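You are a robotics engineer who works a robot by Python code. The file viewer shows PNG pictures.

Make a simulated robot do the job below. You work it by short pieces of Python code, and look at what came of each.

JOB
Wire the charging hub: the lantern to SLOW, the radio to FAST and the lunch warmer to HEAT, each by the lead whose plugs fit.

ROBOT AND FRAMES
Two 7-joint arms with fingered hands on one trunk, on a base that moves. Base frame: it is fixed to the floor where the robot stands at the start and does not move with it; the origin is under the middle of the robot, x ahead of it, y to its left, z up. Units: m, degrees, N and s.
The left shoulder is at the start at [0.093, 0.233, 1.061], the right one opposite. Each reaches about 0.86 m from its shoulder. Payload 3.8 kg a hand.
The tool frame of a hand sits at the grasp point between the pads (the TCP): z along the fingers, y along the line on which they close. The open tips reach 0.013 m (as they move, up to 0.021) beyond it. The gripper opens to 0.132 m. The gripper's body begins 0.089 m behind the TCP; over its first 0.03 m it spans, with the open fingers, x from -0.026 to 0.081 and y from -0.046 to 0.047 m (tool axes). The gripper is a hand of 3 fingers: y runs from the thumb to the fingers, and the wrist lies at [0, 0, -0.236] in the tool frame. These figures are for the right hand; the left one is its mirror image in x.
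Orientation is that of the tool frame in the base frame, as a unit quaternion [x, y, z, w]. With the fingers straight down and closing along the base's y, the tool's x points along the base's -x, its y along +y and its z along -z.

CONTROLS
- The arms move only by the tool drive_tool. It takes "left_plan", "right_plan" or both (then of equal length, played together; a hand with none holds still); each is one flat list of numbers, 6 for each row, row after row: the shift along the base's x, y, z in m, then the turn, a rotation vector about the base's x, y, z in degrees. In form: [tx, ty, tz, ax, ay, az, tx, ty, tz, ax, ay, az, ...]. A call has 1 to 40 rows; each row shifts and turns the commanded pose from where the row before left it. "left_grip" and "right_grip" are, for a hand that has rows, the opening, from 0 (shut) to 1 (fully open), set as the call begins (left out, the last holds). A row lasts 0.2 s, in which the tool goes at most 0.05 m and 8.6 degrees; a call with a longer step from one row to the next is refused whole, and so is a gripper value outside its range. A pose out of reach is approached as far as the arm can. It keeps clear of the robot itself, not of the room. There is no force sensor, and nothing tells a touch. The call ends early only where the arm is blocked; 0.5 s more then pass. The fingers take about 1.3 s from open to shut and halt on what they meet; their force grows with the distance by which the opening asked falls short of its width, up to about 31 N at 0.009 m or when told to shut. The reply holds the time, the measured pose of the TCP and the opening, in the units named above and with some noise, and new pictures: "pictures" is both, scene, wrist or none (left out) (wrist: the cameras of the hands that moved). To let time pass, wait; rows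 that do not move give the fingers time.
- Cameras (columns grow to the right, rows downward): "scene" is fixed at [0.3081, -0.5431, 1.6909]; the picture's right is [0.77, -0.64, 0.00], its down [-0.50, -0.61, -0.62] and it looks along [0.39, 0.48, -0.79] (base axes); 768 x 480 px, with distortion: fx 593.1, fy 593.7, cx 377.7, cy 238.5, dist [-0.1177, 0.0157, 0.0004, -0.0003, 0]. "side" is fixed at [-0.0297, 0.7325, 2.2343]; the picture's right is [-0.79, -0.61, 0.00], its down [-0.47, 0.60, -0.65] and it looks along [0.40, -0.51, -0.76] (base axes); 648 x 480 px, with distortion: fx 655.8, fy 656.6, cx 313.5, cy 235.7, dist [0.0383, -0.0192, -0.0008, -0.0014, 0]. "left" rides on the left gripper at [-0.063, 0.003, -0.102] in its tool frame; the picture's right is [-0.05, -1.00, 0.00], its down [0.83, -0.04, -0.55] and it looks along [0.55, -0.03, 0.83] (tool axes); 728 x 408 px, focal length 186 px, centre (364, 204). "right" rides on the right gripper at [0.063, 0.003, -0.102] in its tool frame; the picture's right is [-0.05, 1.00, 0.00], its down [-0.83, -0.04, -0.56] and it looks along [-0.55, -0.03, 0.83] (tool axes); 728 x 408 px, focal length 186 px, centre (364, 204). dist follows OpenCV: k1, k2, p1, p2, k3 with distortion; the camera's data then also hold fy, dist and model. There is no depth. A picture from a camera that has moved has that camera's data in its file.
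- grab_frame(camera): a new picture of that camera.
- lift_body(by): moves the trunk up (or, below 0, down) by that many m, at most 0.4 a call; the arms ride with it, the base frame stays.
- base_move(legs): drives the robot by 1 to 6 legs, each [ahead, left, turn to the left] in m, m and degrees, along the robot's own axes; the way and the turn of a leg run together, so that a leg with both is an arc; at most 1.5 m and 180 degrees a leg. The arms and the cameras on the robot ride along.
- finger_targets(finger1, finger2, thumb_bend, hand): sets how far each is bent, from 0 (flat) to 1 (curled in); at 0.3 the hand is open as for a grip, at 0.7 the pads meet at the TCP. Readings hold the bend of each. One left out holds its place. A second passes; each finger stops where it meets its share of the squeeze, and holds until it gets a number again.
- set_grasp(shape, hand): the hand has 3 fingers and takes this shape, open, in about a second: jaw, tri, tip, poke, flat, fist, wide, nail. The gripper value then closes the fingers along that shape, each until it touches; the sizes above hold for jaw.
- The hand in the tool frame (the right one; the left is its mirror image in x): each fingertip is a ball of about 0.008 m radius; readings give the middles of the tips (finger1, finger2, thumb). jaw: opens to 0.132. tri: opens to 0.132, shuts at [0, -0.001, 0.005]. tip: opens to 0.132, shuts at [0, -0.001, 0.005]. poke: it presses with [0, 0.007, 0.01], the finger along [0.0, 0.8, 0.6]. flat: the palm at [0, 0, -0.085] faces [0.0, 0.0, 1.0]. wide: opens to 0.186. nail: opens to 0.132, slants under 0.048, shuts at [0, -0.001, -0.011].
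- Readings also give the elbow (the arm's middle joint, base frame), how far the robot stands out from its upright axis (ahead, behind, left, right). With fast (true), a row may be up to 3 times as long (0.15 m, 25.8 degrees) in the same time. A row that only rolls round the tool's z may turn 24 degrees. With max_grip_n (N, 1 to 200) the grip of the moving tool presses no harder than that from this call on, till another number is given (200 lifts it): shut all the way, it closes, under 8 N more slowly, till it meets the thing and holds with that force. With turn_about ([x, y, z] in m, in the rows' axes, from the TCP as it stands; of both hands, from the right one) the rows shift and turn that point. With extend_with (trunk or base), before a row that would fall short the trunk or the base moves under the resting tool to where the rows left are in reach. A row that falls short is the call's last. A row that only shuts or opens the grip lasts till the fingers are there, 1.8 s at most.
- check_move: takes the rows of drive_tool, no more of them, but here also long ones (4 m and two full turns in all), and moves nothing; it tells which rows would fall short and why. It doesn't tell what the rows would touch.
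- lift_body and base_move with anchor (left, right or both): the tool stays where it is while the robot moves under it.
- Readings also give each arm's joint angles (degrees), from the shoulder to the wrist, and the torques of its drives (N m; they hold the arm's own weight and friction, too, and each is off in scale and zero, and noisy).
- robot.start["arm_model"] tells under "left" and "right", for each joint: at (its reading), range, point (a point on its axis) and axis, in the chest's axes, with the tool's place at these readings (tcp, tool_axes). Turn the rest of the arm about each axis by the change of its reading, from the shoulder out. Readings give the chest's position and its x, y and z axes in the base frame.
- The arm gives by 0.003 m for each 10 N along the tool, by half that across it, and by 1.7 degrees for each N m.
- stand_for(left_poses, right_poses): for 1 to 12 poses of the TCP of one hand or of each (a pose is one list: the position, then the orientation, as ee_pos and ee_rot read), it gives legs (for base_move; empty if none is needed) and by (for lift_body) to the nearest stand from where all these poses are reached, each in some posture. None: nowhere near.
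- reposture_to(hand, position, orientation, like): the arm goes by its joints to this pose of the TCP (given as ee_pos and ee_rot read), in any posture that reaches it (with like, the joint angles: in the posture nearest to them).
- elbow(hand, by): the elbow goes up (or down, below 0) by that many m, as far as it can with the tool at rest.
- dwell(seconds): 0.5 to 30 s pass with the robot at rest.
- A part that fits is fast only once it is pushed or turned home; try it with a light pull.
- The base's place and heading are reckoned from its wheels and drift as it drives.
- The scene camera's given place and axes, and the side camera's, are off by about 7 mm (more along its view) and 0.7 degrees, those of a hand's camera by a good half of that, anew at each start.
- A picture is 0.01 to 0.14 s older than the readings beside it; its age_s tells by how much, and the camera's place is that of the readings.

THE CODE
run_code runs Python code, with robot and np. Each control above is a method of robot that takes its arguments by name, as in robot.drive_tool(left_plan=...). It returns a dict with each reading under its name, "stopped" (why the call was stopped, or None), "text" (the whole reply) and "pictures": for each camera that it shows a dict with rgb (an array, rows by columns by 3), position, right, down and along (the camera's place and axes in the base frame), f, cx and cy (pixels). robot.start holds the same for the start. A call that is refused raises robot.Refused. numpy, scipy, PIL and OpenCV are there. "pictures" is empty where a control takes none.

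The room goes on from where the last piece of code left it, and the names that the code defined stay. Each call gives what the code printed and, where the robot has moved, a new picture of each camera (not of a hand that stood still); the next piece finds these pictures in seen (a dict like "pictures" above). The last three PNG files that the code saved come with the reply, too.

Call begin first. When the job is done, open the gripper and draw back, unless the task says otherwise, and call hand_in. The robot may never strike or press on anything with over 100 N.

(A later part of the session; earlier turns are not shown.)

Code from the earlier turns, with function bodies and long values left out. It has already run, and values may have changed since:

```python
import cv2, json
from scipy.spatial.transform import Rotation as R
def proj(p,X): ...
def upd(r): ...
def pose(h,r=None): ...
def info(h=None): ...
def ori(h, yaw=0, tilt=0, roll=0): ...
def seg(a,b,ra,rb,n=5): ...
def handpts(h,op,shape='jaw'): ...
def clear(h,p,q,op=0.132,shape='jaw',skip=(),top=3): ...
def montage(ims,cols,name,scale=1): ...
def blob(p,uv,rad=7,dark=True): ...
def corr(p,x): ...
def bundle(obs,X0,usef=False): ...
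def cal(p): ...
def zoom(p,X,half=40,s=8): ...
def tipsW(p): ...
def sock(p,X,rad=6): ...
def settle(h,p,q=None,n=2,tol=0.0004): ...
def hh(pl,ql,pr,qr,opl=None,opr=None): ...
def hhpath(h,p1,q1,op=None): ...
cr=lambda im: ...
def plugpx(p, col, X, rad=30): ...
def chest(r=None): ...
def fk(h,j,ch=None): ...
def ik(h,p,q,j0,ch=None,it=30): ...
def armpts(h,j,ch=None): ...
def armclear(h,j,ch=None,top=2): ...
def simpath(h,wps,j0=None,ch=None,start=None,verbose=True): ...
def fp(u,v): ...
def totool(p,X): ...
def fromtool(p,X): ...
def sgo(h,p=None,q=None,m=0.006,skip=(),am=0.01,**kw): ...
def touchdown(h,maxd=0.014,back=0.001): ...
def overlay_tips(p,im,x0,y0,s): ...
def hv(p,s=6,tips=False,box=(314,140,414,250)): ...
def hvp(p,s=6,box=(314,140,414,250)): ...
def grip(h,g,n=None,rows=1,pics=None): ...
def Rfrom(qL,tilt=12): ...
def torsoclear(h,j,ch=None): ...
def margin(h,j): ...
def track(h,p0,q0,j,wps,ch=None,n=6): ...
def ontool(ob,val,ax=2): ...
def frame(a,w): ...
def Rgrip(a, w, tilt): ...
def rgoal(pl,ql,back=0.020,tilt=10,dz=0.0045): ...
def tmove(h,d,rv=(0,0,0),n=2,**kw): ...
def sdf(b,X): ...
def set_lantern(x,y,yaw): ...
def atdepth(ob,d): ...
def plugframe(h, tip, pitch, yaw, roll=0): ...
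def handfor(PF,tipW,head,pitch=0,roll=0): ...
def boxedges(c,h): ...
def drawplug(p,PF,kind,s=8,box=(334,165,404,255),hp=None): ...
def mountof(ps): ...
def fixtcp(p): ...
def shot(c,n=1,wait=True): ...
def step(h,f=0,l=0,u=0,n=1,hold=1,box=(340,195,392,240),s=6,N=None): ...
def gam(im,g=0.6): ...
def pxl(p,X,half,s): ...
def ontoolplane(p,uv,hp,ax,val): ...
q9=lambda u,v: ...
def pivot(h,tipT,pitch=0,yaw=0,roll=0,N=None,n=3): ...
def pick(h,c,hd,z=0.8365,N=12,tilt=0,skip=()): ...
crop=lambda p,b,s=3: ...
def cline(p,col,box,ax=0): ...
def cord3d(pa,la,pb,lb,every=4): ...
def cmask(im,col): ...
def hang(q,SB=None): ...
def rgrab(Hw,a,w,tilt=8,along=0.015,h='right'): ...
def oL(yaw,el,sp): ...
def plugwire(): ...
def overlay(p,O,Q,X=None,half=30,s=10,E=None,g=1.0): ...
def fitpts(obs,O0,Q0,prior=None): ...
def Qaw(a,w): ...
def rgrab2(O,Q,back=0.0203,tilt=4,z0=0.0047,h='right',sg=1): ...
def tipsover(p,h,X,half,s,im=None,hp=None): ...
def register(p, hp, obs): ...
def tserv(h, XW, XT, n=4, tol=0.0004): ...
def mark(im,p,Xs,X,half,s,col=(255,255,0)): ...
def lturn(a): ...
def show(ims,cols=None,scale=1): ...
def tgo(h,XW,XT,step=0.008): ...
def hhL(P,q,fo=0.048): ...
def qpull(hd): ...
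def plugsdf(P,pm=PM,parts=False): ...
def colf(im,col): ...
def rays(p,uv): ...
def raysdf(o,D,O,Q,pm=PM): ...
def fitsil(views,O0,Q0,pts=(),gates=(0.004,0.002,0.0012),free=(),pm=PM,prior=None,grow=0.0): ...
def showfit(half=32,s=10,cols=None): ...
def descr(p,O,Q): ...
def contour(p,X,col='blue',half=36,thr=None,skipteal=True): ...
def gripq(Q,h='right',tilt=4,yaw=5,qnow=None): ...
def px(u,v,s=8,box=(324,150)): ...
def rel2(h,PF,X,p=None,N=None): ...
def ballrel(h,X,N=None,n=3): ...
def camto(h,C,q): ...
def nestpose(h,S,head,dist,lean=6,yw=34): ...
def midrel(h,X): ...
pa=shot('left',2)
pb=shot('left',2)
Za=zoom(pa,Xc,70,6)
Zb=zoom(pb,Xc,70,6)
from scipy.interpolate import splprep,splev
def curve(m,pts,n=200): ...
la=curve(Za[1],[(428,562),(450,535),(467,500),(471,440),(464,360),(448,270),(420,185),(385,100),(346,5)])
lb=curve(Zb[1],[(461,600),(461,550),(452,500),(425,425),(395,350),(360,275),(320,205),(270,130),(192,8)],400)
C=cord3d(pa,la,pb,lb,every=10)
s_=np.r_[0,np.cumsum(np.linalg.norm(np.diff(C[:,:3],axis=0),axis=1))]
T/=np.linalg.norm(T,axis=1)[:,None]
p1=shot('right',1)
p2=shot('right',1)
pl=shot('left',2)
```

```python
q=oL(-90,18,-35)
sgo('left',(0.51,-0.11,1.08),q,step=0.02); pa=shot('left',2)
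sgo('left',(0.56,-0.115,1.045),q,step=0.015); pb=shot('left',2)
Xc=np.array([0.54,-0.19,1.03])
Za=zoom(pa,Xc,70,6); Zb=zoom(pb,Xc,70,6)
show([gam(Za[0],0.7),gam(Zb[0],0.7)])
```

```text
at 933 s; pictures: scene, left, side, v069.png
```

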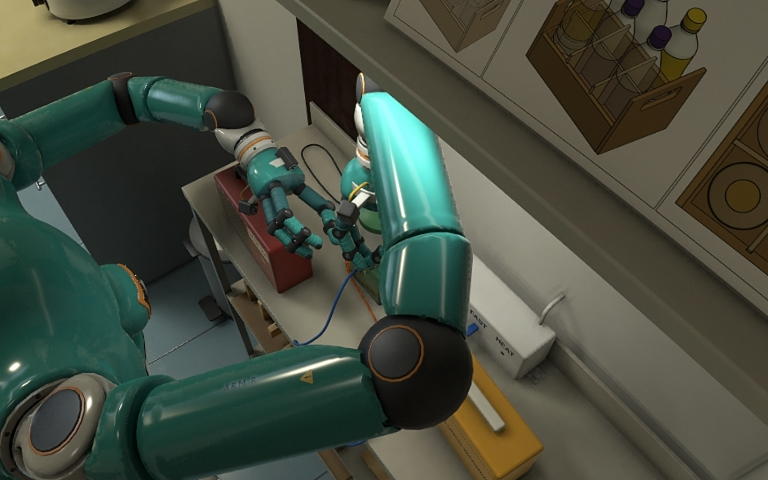

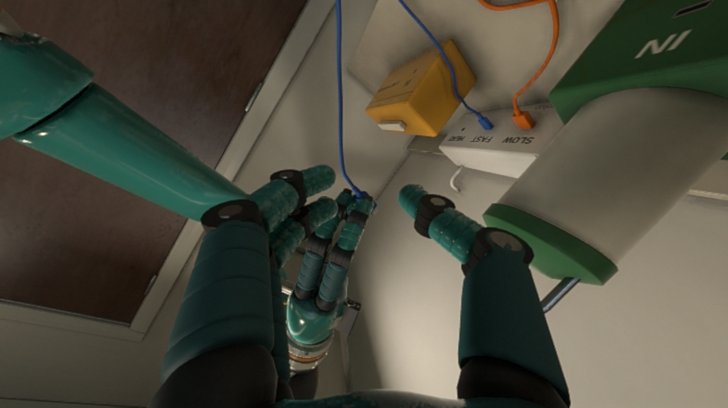

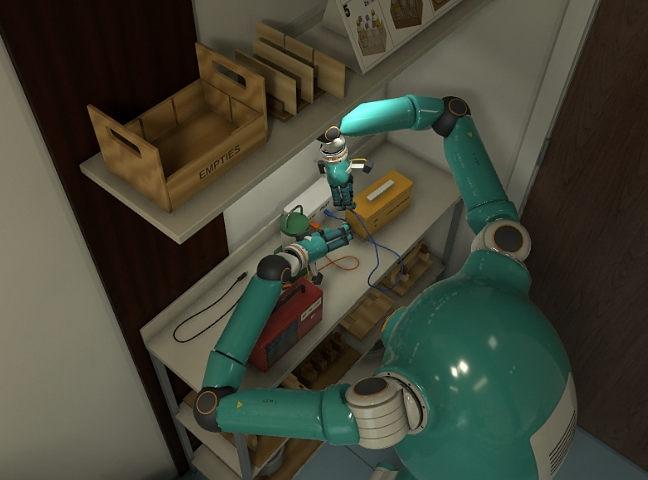

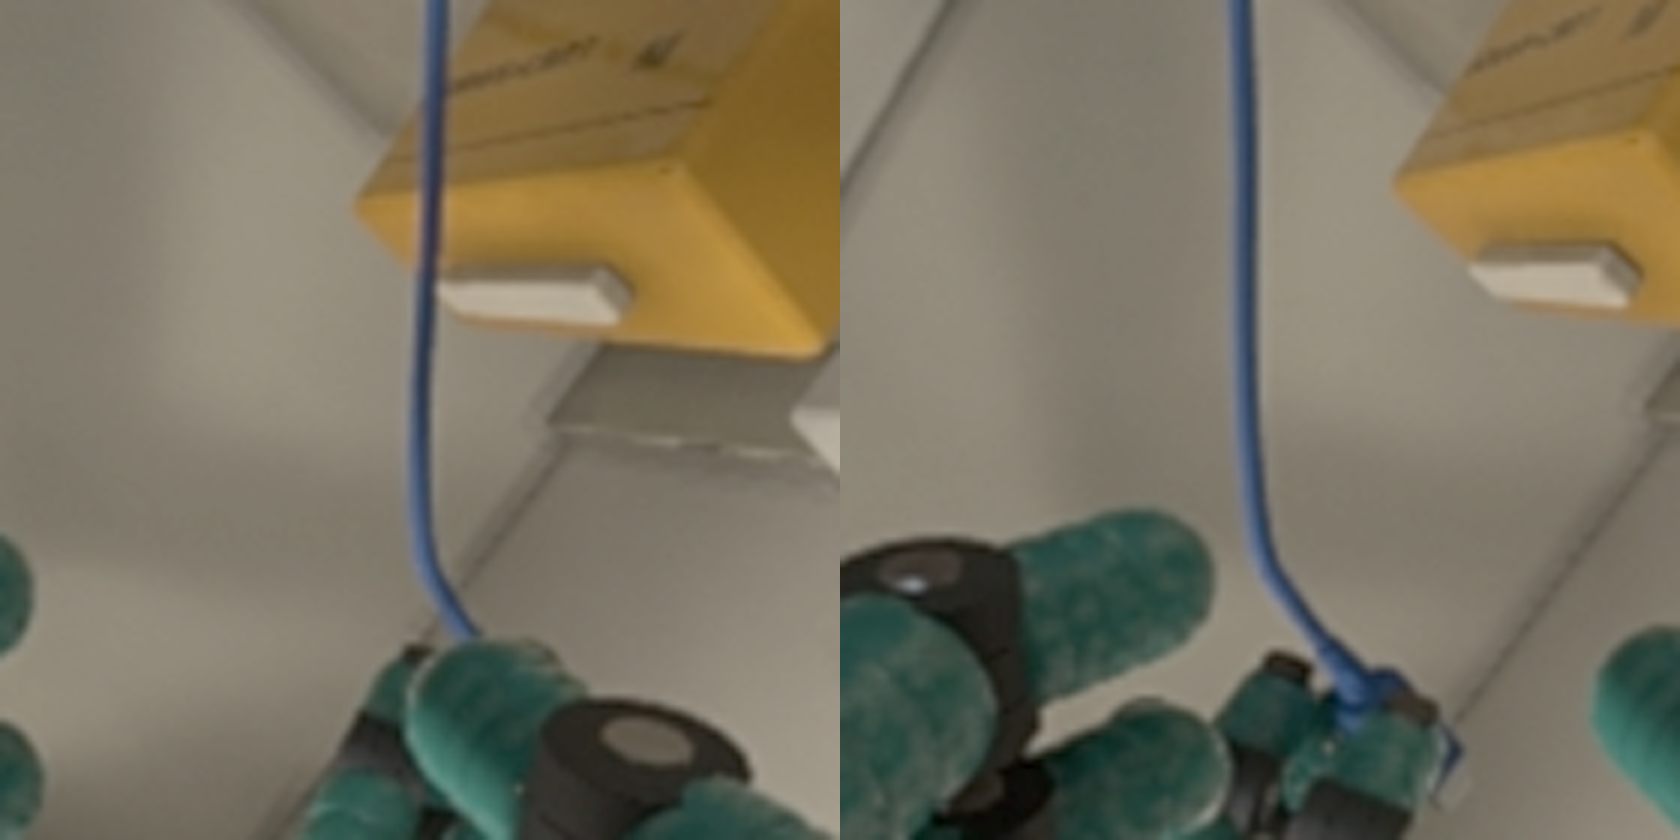

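```python
la=curve(Za[1],[(470,635),(445,605),(427,570),(420,510),(420,420),(426,310),(432,200),(436,100),(437,5)])
lb=curve(Zb[1],[(520,700),(490,655),(460,618),(428,575),(413,510),(406,420),(404,310),(404,200),(403,100),(400,5)],400)
def cordrep(C):
    s_=np.r_[0,np.cumsum(np.linalg.norm(np.diff(C[:,:3],axis=0),axis=1))]
    T=np.gradient(C[:,:3],axis=0); T/=np.linalg.norm(T,axis=1)[:,None]
    for c_,s1,t_ in zip(C,s_,T): print(c_.round(4),round(s1,3),'head',round(np.degrees(np.arctan2(-t_[1],-t_[0]))),'droop',round(np.degrees(np.arcsin(-t_[2]))))
    return s_
C=cord3d(pa,la,pb,lb,every=10); s_=cordrep(C)
print(pose('right')[0])
```

```text
[ 0.5666 -0.1821  1.0541  0.0001] 0.0 head 14 droop 18
[ 0.5611 -0.1834  1.0523  0.0001] 0.006 head 7 droop 21
[ 0.5557 -0.1834  1.0499  0.0001] 0.012 head -1 droop 28
[ 0.5508 -0.1832  1.0469  0.0001] 0.018 head -1 droop 36
[ 0.5466 -0.1833  1.0433  0.    ] 0.023 head 4 droop 43
[ 0.543  -0.1837  1.0395  0.0001] 0.028 head 7 droop 49
[ 0.5397 -0.1841  1.0353  0.    ] 0.034 head 8 droop 52
[ 0.5366 -0.1845  1.0311  0.0001] 0.039 head 8 droop 54
[ 0.5336 -0.185   1.0268  0.0001] 0.044 head 9 droop 55
[ 0.5308 -0.1854  1.0226  0.    ] 0.049 head 10 droop 56
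[ 0.5281 -0.1859  1.0185  0.0001] 0.054 head 10 droop 56
[ 0.5254 -0.1864  1.0142  0.    ] 0.059 head 11 droop 57
[ 0.5227 -0.187   1.0102  0.0001] 0.064 head 12 droop 57
[ 0.5201 -0.1875  1.006   0.    ] 0.069 head 13 droop 57
[ 0.5175 -0.1881  1.0021  0.0001] 0.074 head 13 droop 56
[ 0.5149 -0.1887  0.998   0.    ] 0.079 head 14 droop 56
[ 0.5124 -0.1894  0.9942  0.0001] 0.083 head 14 droop 55
[ 0.5097 -0.19    0.9904  0.    ] 0.088 head 14 droop 54
[ 0.507  -0.1907  0.9867  0.0001] 0.093 head 21 droop 52
[ 0.5048 -0.1919  0.9836  0.0017] 0.097 head 28 droop 51
[ 0.579  -0.1914  1.0682]
at 933 s; pictures: none, as the robot has not moved
```

```python
def cordpose(C,s_,s,zdes,h='left',zin=0.003):
    Pc=np.array([np.interp(s,s_,C[:,i]) for i in range(3)])
    t=np.array([np.interp(s-0.012,s_,C[:,i])-np.interp(s+0.012,s_,C[:,i]) for i in range(3)]); t/=np.linalg.norm(t)
    z=np.array(zdes,float); z-=t*(z@t); z/=np.linalg.norm(z); x=t if h=='left' else -t
    q=R.from_matrix(np.array([x,np.cross(z,x),z]).T); return Pc,Pc-q.apply([0,0,zin]),q
Pc,P,q=cordpose(C,s_,0.037,[0,-1,-0.2]); print(Pc,q.as_matrix().round(2))
print(hh(P,q,*pose('right'),0.022,0.0),clear('left',P,q,0.022),simpath('left',[(P,q)],verbose=False))
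grip('left',0.17,12)
sgo('left',P-q.apply([0,0,0.03]),q,step=0.012); p1=shot('left',2)
sgo('left',P-q.apply([0,0,0.005]),q,step=0.008,m=0.003); 
p2=tserv('left',Pc,[0,0,0.003],n=2,tol=0.0007); pr=shot('right',2)
def withcord(p,h,X,half,s,hp=None):
    im=gam(tipsover(p,h,X,half,s,hp=hp),0.7).copy(); uv0=proj(cal(p),X)[0].astype(int)-half
    for c_ in C: cv2.circle(im,tuple(map(int,((proj(cal(p),c_[:3])[0]-uv0+.5)*s-.5))),2,(255,255,0),-1)
    return im
show([withcord(p2,'left',Pc,50,8,hp=p2),withcord(pr,'left',Pc,50,8,hp=p2)])
```

```text
[ 0.5377 -0.1843  1.0327] [[ 0.6  -0.79  0.15]
 [ 0.08 -0.12 -0.99]
 [ 0.8   0.6  -0.01]]
0.020058660553028053 [(0.0234, 'rhandle'), (0.0403, 'radio'), (0.0651, 'ltop')] (array([ 64.0424,  29.4397, -46.2507, 119.8637,  54.7417, -26.6135,
       -50.3524]), np.float64(1.2415729948613863e-05), (0.023, 'radio'))
grip 0.0237 [[-0.0122, 0.0198, 0.0049], [0.0126, 0.0193, 0.0046], [-0.0004, -0.02, 0.003]] [0.63, 0.63, 0.63]
at [ 0.0002 -0.0002  0.0032]
at 940 s; pictures: scene, left, side, v070.png
```

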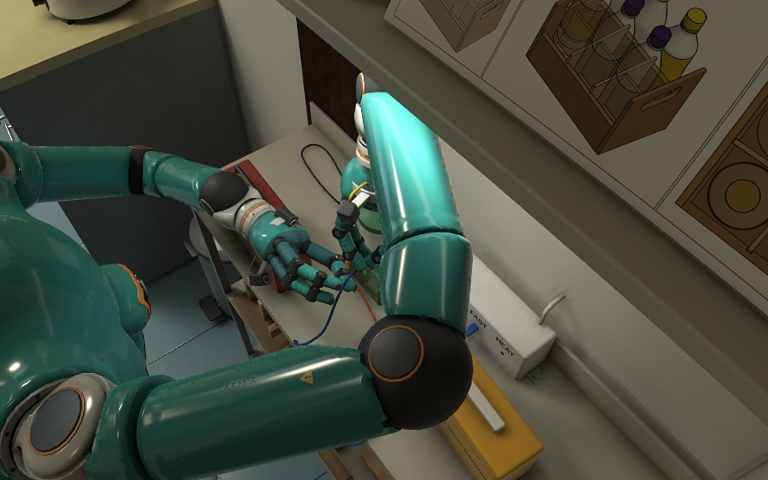

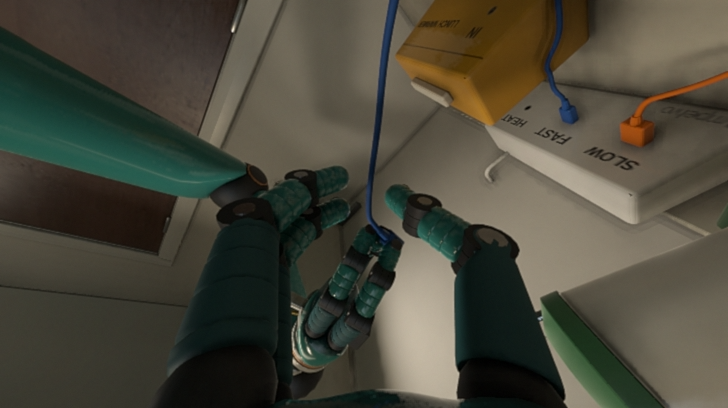

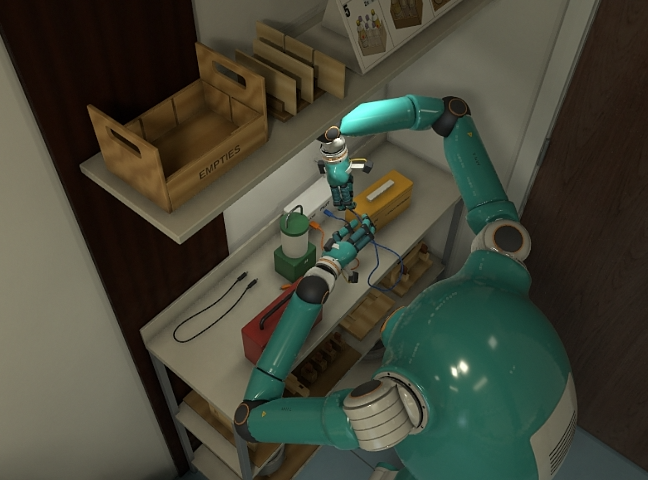

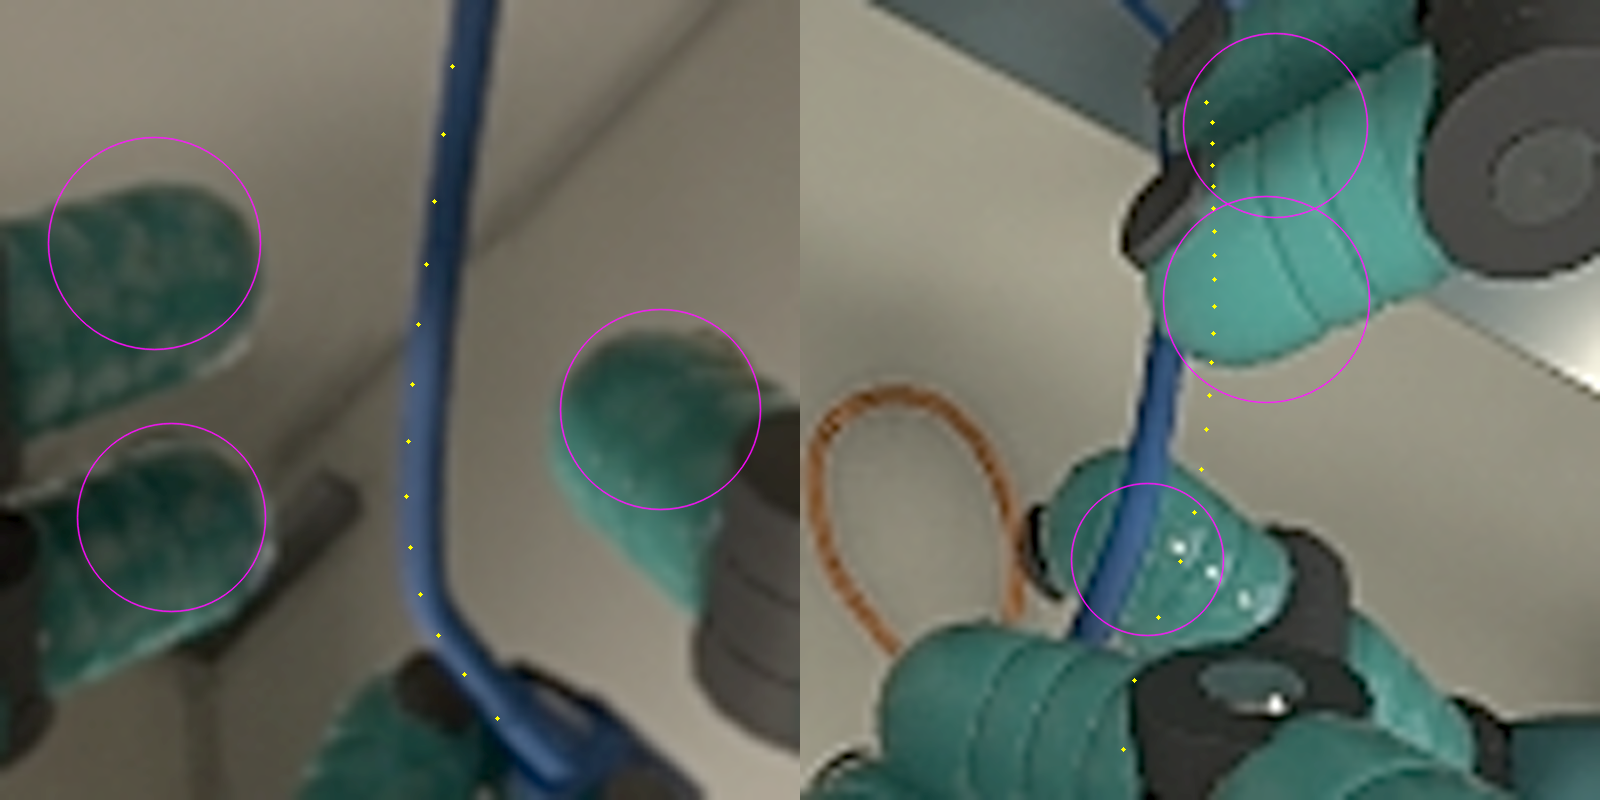

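```python
tmove('left',[0,-0.001,0.002])
def weave(h,vals=(0.685,0.712,0.72),look=None):
    out=[]
    for v in vals:
        r=upd(robot.finger_targets(finger1=v,finger2=v,thumb_bend=v,hand=h)); print(v,r[h+'_fingertips'],r[h+'_bend'])
        if look: out.append(look())
    return out
def look2():
    a=shot('left',1); b=shot('right',1); return np.vstack([gam(zoom(a,Pc,35,7)[0],0.7),gam(zoom(b,Pc,35,7)[0],0.7)])
show(weave('left',(0.685,0.712),look2))
```

```text
0.685 [[-0.0127, 0.0125, 0.0055], [0.0123, 0.011, 0.0066], [-0.0005, -0.012, 0.0038]] [0.68, 0.68, 0.68]
0.712 [[-0.0123, 0.0076, 0.005], [0.0123, 0.0077, 0.0047], [0.0001, -0.0085, 0.0033]] [0.7, 0.7, 0.7]
at 945 s; pictures: scene, left, side, v071.png
```

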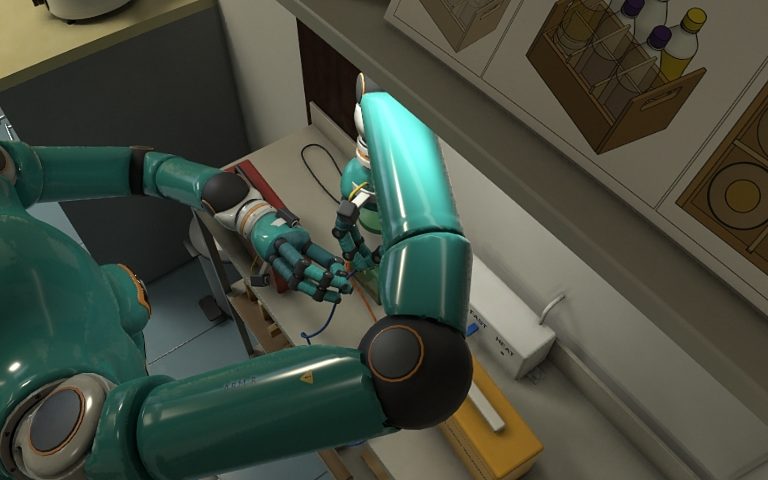

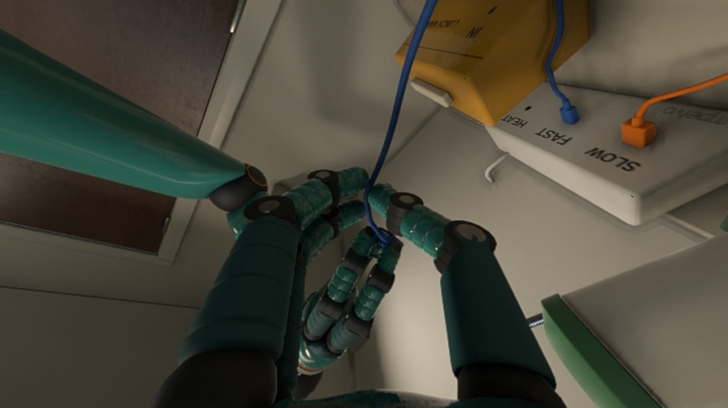

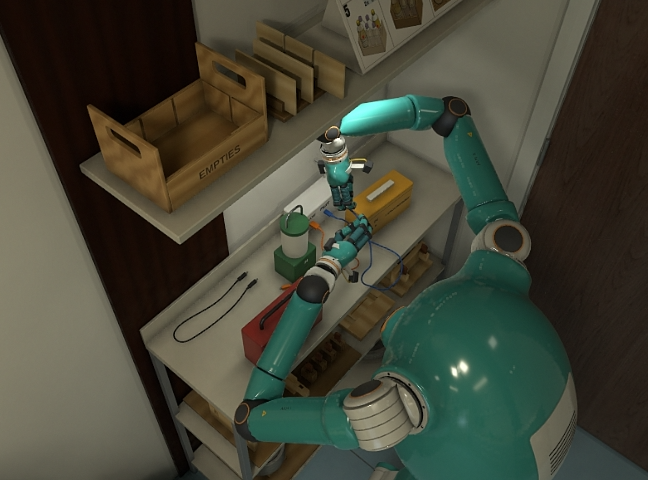

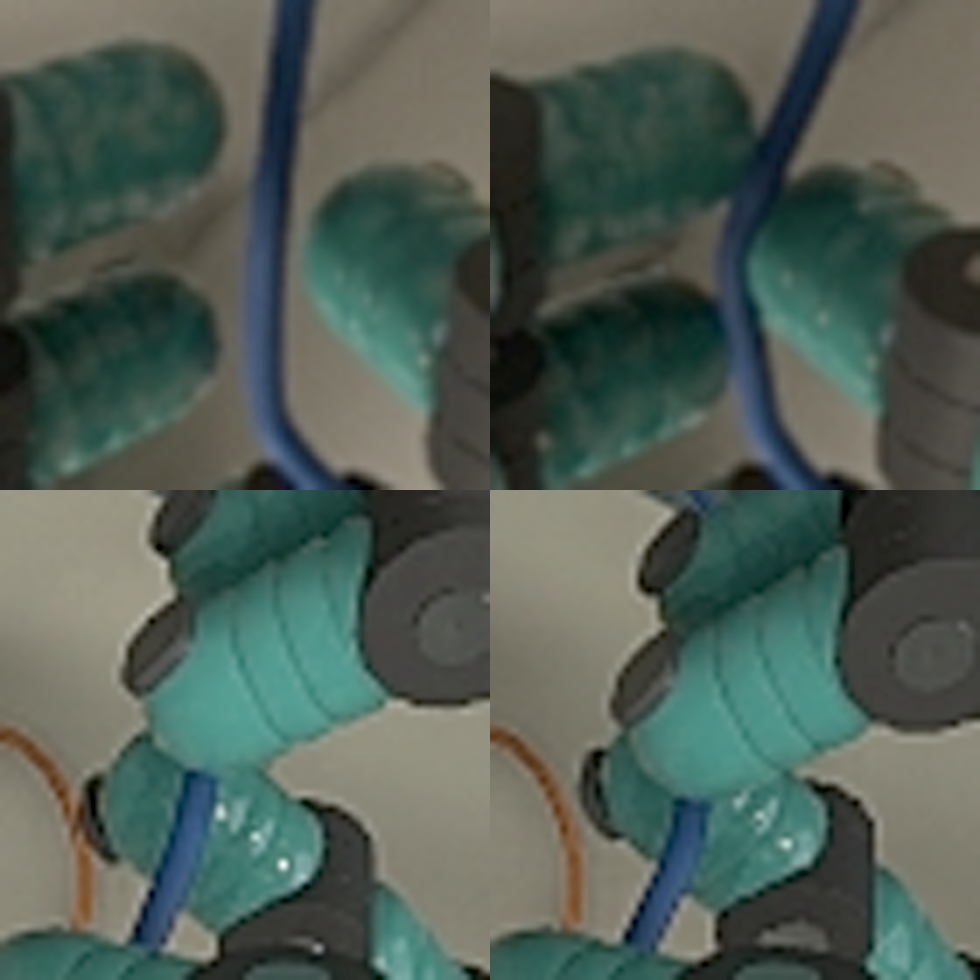

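```python
weave('left',(0.72,))
grip('right',0.3,12); a=shot('left',2); b=shot('right',2)
sgo('right',(0.585,-0.225,1.085),ori('right',25,-15,25),step=0.012,astep=5,skip=('hand',))
c=shot('left',2); d=shot('right',2); info()
Xp=np.array([0.57,-0.185,1.04])
show([gam(zoom(x,Xp,50,4)[0],0.7) for x in (a,b,c,d)])
```

```text
0.72 [[-0.0119, 0.0073, 0.0042], [0.0122, 0.0065, 0.0038], [0.0001, -0.0079, 0.0033]] [0.71, 0.71, 0.69]
grip 0.0394 [[0.0117, 0.027, 0.0052], [-0.0117, 0.0273, 0.0046], [-0.0001, -0.028, 0.0043]] [0.58, 0.58, 0.58]
left pos [ 0.5382 -0.1837  1.0322] z [ 0.1519 -0.9884 -0.0079] y [-0.7877 -0.1259  0.603 ] open 0.004 bend [0.71, 0.71, 0.69] 
   j [63.2, 28.6, -46.2, 119.6, 54.0, -27.0, -50.6] elb [0.444, 0.3167, 0.9164] t 952.0
right pos [ 0.5836 -0.2228  1.0847] z [-0.4076  0.2625 -0.8746] y [-0.3823  0.8208  0.4245] open 0.0391 bend [0.58, 0.58, 0.58] 
   j [116.3, 73.6, -75.5, 85.1, 134.3, -107.8, -72.0] elb [0.437, -0.445, 1.2295] t 952.0
at 952 s; pictures: scene, right, side, v072.png
```

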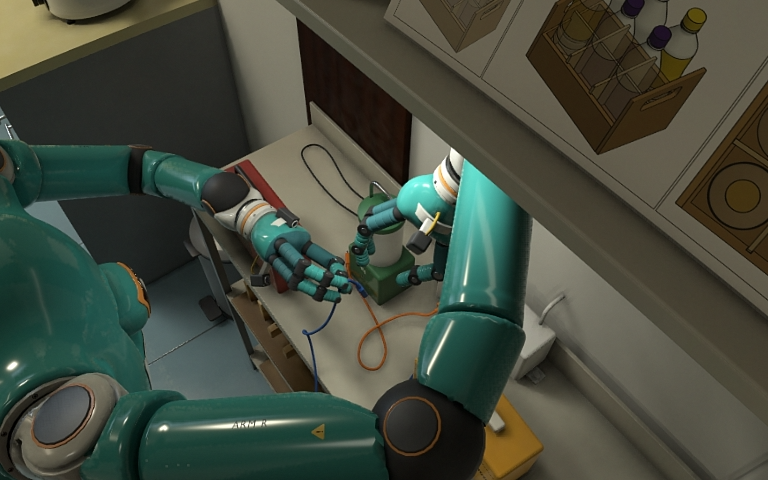

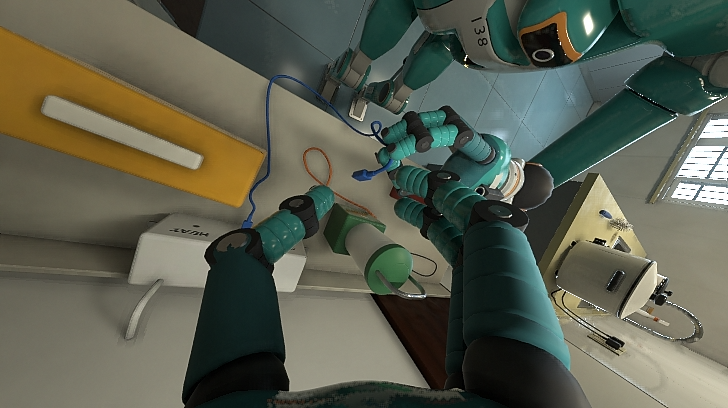

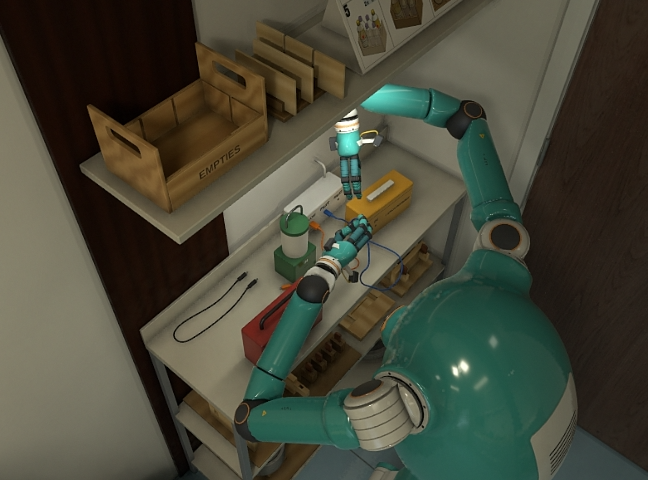

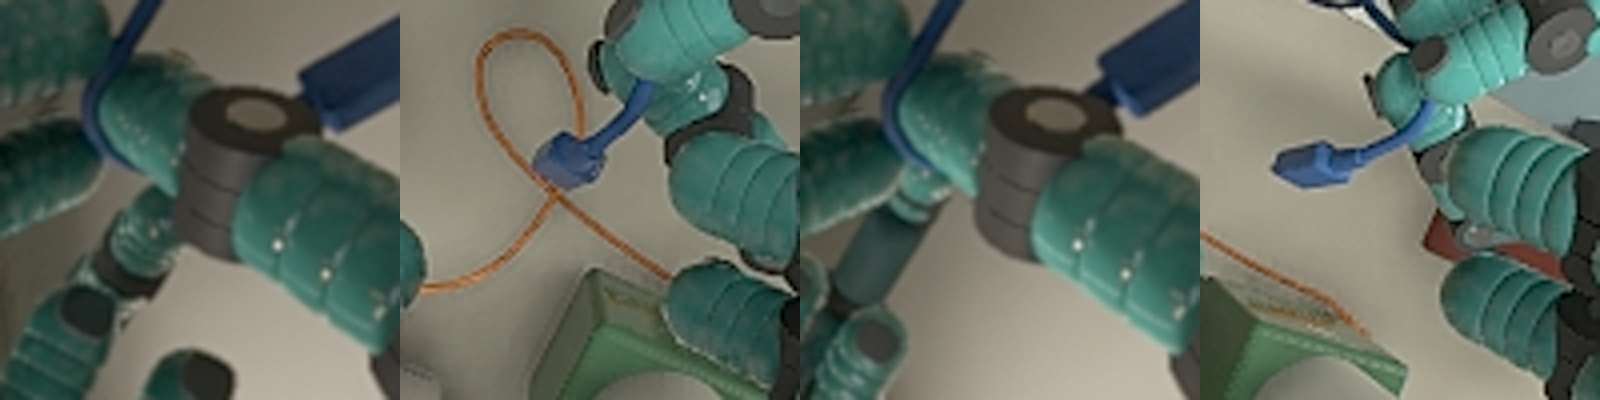

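```python
def oR(yaw,el,sp=0):
    # right hand, camera on top: finger heading, pitch down, spin about the fingers
    return R.from_euler('z',yaw,degrees=True)*ori('right',180,-(90-el))*R.from_euler('z',sp,degrees=True)
print(oR(90,5).as_matrix().round(2))
sgo('right',(0.585,-0.28,1.09),oR(100,40),step=0.02,astep=6)
sgo('right',(0.575,-0.27,1.06),oR(95,12),step=0.02,astep=6)
sgo('left',(0.535,-0.17,1.075),oL(-85,6,-65),step=0.01,astep=4)
sgo('left',(0.535,-0.16,1.10),oL(-90,8,-100),step=0.01,astep=4)
upd(robot.dwell(seconds=1.5)); info()
a=shot('left',2); b=shot('right',2)
Xp=np.array([0.56,-0.16,1.06])
show([gam(zoom(x,Xp,60,6)[0],0.7) for x in (a,b)])
```

```text
[[-0.    1.    0.  ]
 [ 0.09 -0.    1.  ]
 [ 1.    0.   -0.09]]
goto err right [ 0.0009 -0.0033 -0.0025] 0.15123315997912856
left pos [ 0.536  -0.1584  1.1004] z [ 0.001  -0.9895 -0.1446] y [ 0.1809 -0.1421  0.9732] open 0.0039 bend [0.71, 0.71, 0.7] 
   j [70.4, 25.5, -29.2, 118.7, 77.7, -51.8, 1.4] elb [0.4723, 0.2928, 0.9413] t 964.5
right pos [ 0.576  -0.2731  1.0574] z [-0.0863  0.9741 -0.209 ] y [0.9961 0.0884 0.0007] open 0.0391 bend [0.58, 0.58, 0.58] 
   j [40.8, 86.5, -15.2, 91.7, 163.8, -81.3, 4.9] elb [0.2997, -0.548, 1.0968] t 964.5
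at 965 s; pictures: scene, right, left, side, v073.png
```

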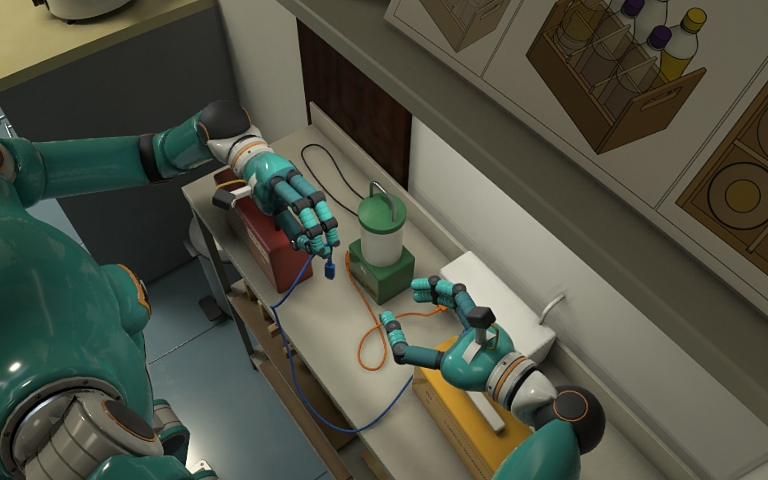

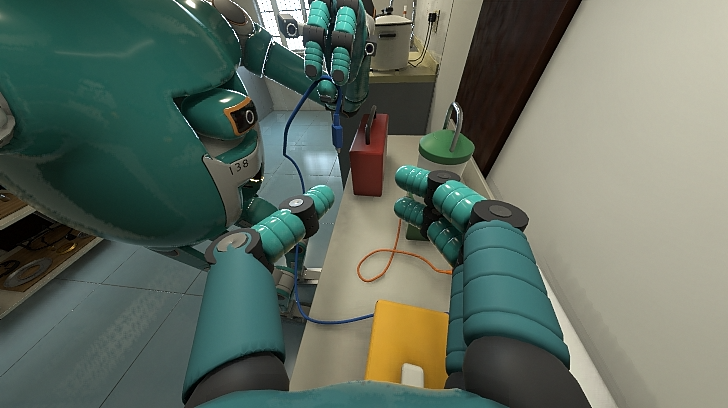

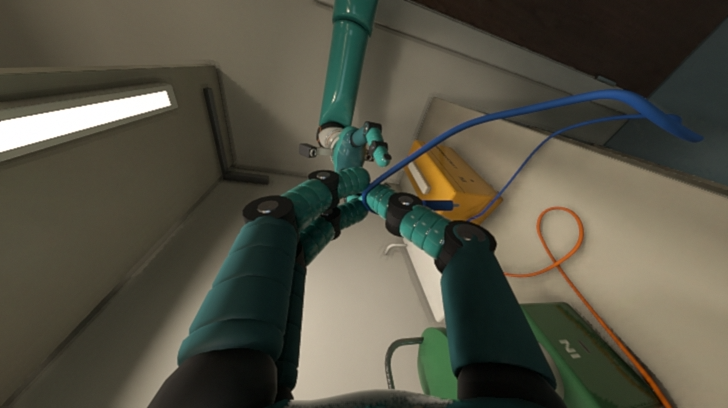

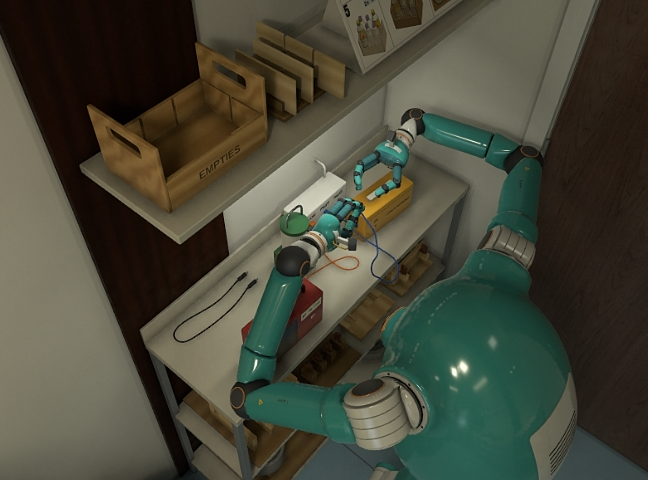

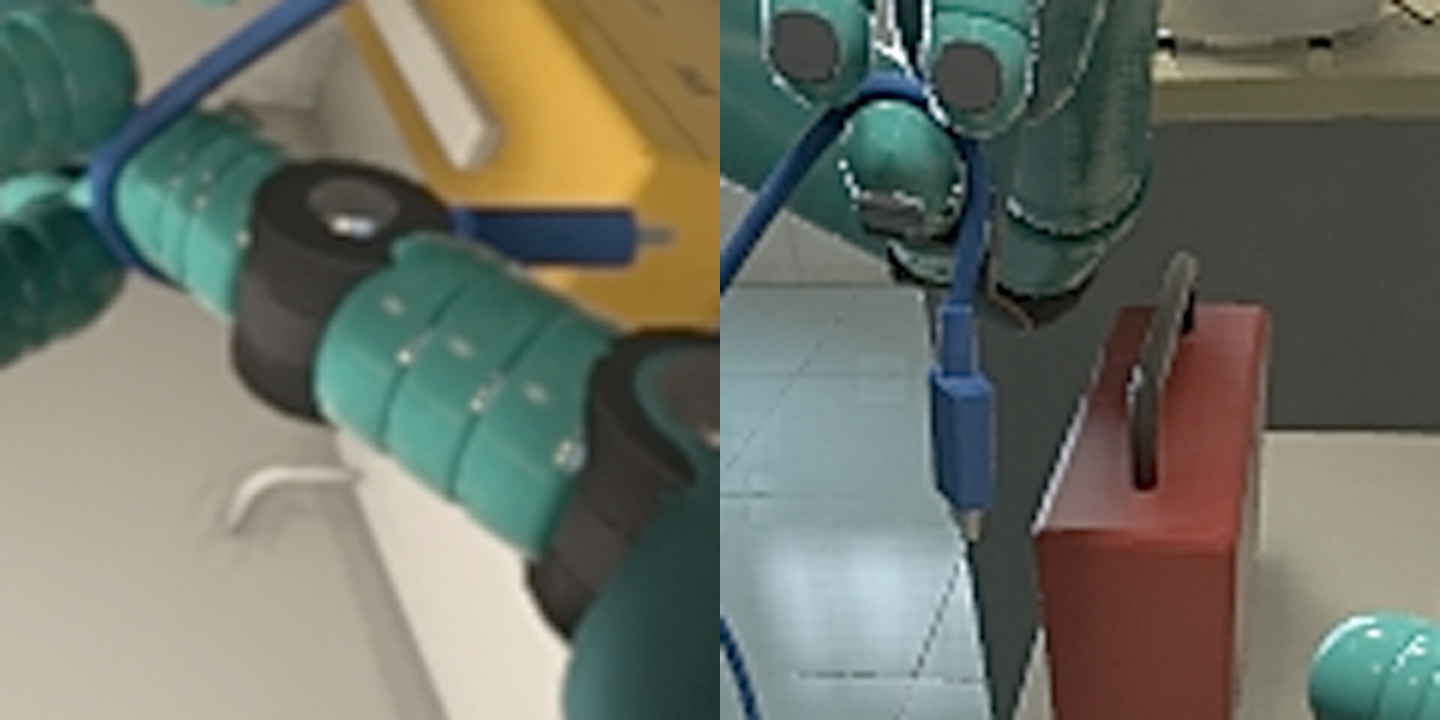

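```python
for P_,q_ in (((0.535,-0.16,1.125),oL(-68,-12,-100)),):
    print(simpath('left',[(np.array(P_),q_)],verbose=False))
    sgo('left',P_,q_,step=0.01,astep=3)
sgo('right',(0.535,-0.255,1.085),oR(80,8),step=0.015,astep=5)
upd(robot.dwell(seconds=1.5)); info()
a=shot('left',2); b=shot('right',2)
Xp=np.array([0.545,-0.155,1.07])
show([gam(zoom(x,Xp,60,6)[0],0.7) for x in (a,b)])
```

```text
(array([ 51.7718,   8.7682, -31.472 , 130.9435,  30.539 , -42.9995,
        16.0052]), np.float64(5.677982285095558e-06), (0.028, 'radio'))
goto err left [-0.001  -0.0028  0.0025] 0.18975514966013346
goto err right [-0.0032  0.0016  0.0021] 0.4553199721895771
left pos [ 0.5349 -0.1634  1.1255] z [ 0.364  -0.9082  0.2065] y [0.0859 0.2535 0.9635] open 0.0041 bend [0.71, 0.71, 0.7] 
   j [51.2, 8.2, -31.9, 130.6, 30.4, -42.9, 15.5] elb [0.3791, 0.2337, 0.8464] t 971.3
right pos [ 0.5318 -0.2534  1.0874] z [ 0.1733  0.9753 -0.1367] y [ 0.9847 -0.1743  0.005 ] open 0.0391 bend [0.58, 0.58, 0.58] 
   j [5.8, 78.7, 24.2, 113.7, 157.0, -62.0, 18.4] elb [0.21, -0.5597, 1.0572] t 971.3
at 972 s; pictures: scene, right, left, side, v074.png
```

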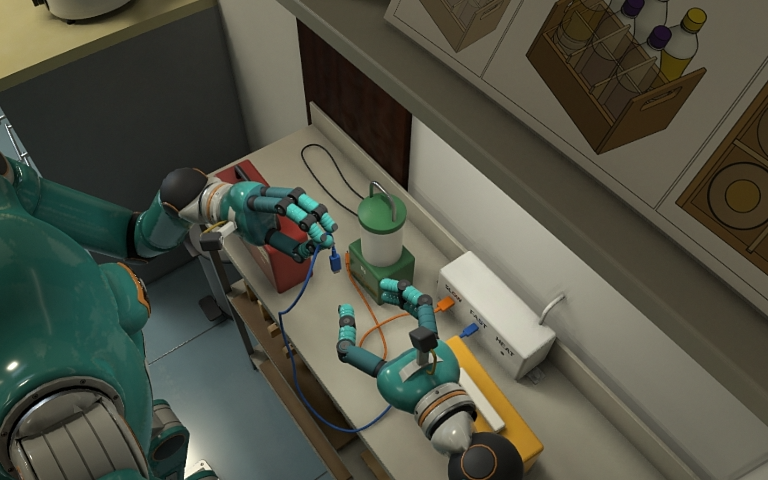

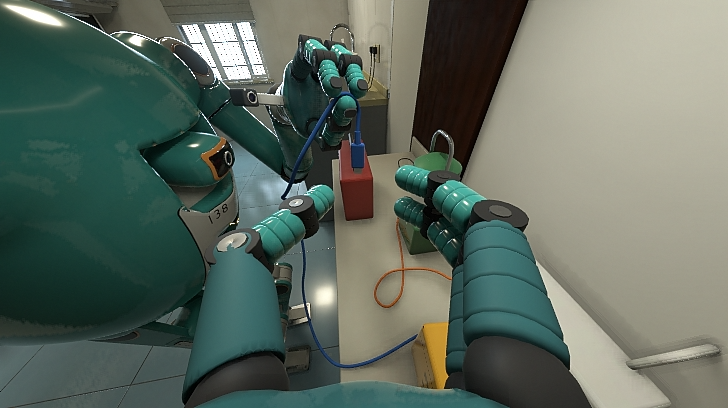

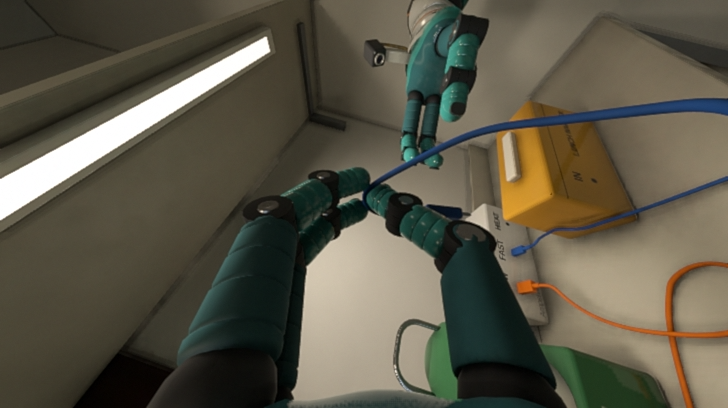

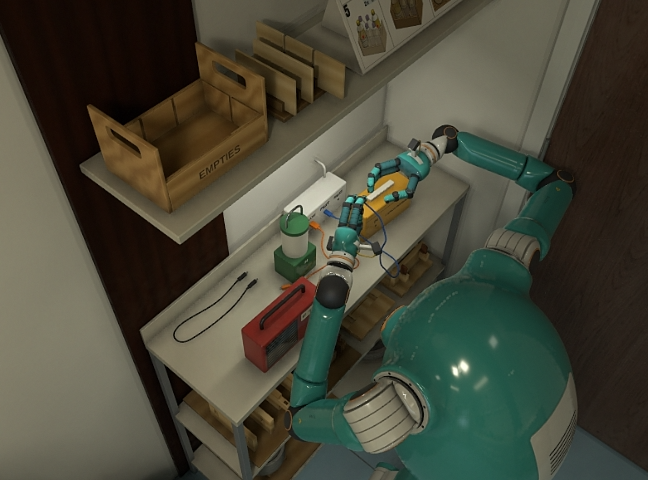

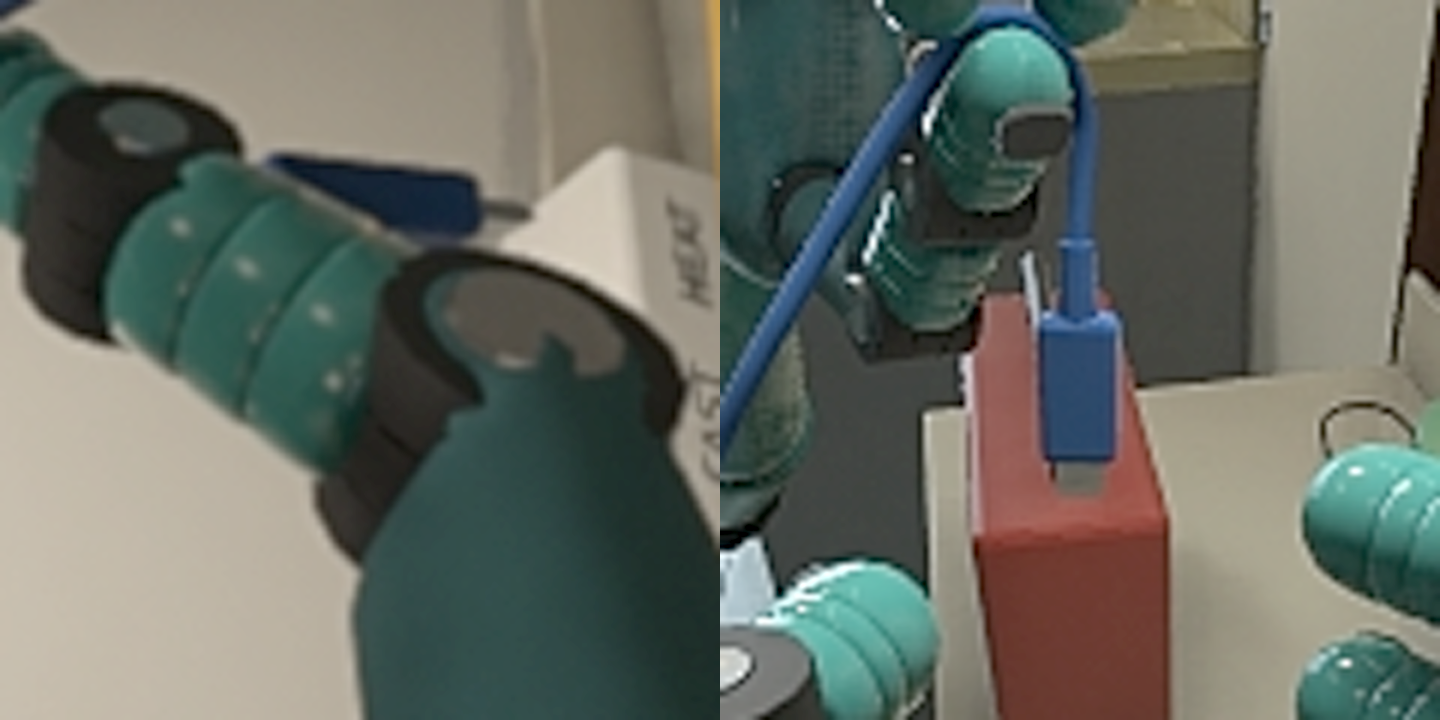

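```python
q=pose('right')[1]; V=[]
for P_ in ((0.575,-0.205,1.075),(0.545,-0.205,1.045),(0.535,-0.215,1.10)):
    sgo('right',P_,q,step=0.012); upd(robot.dwell(seconds=0.5)); V.append(shot('right',3))
Xp=np.array([0.545,-0.165,1.07])
Z=[zoom(x,Xp,32,10) for x in V]
show([gam(z[0],0.8) for z in Z])
```

```text
goto err right [ 0.0013  0.0003 -0.0028] 0.18630573787750004
at 980 s; pictures: scene, right, side, v075.png
```

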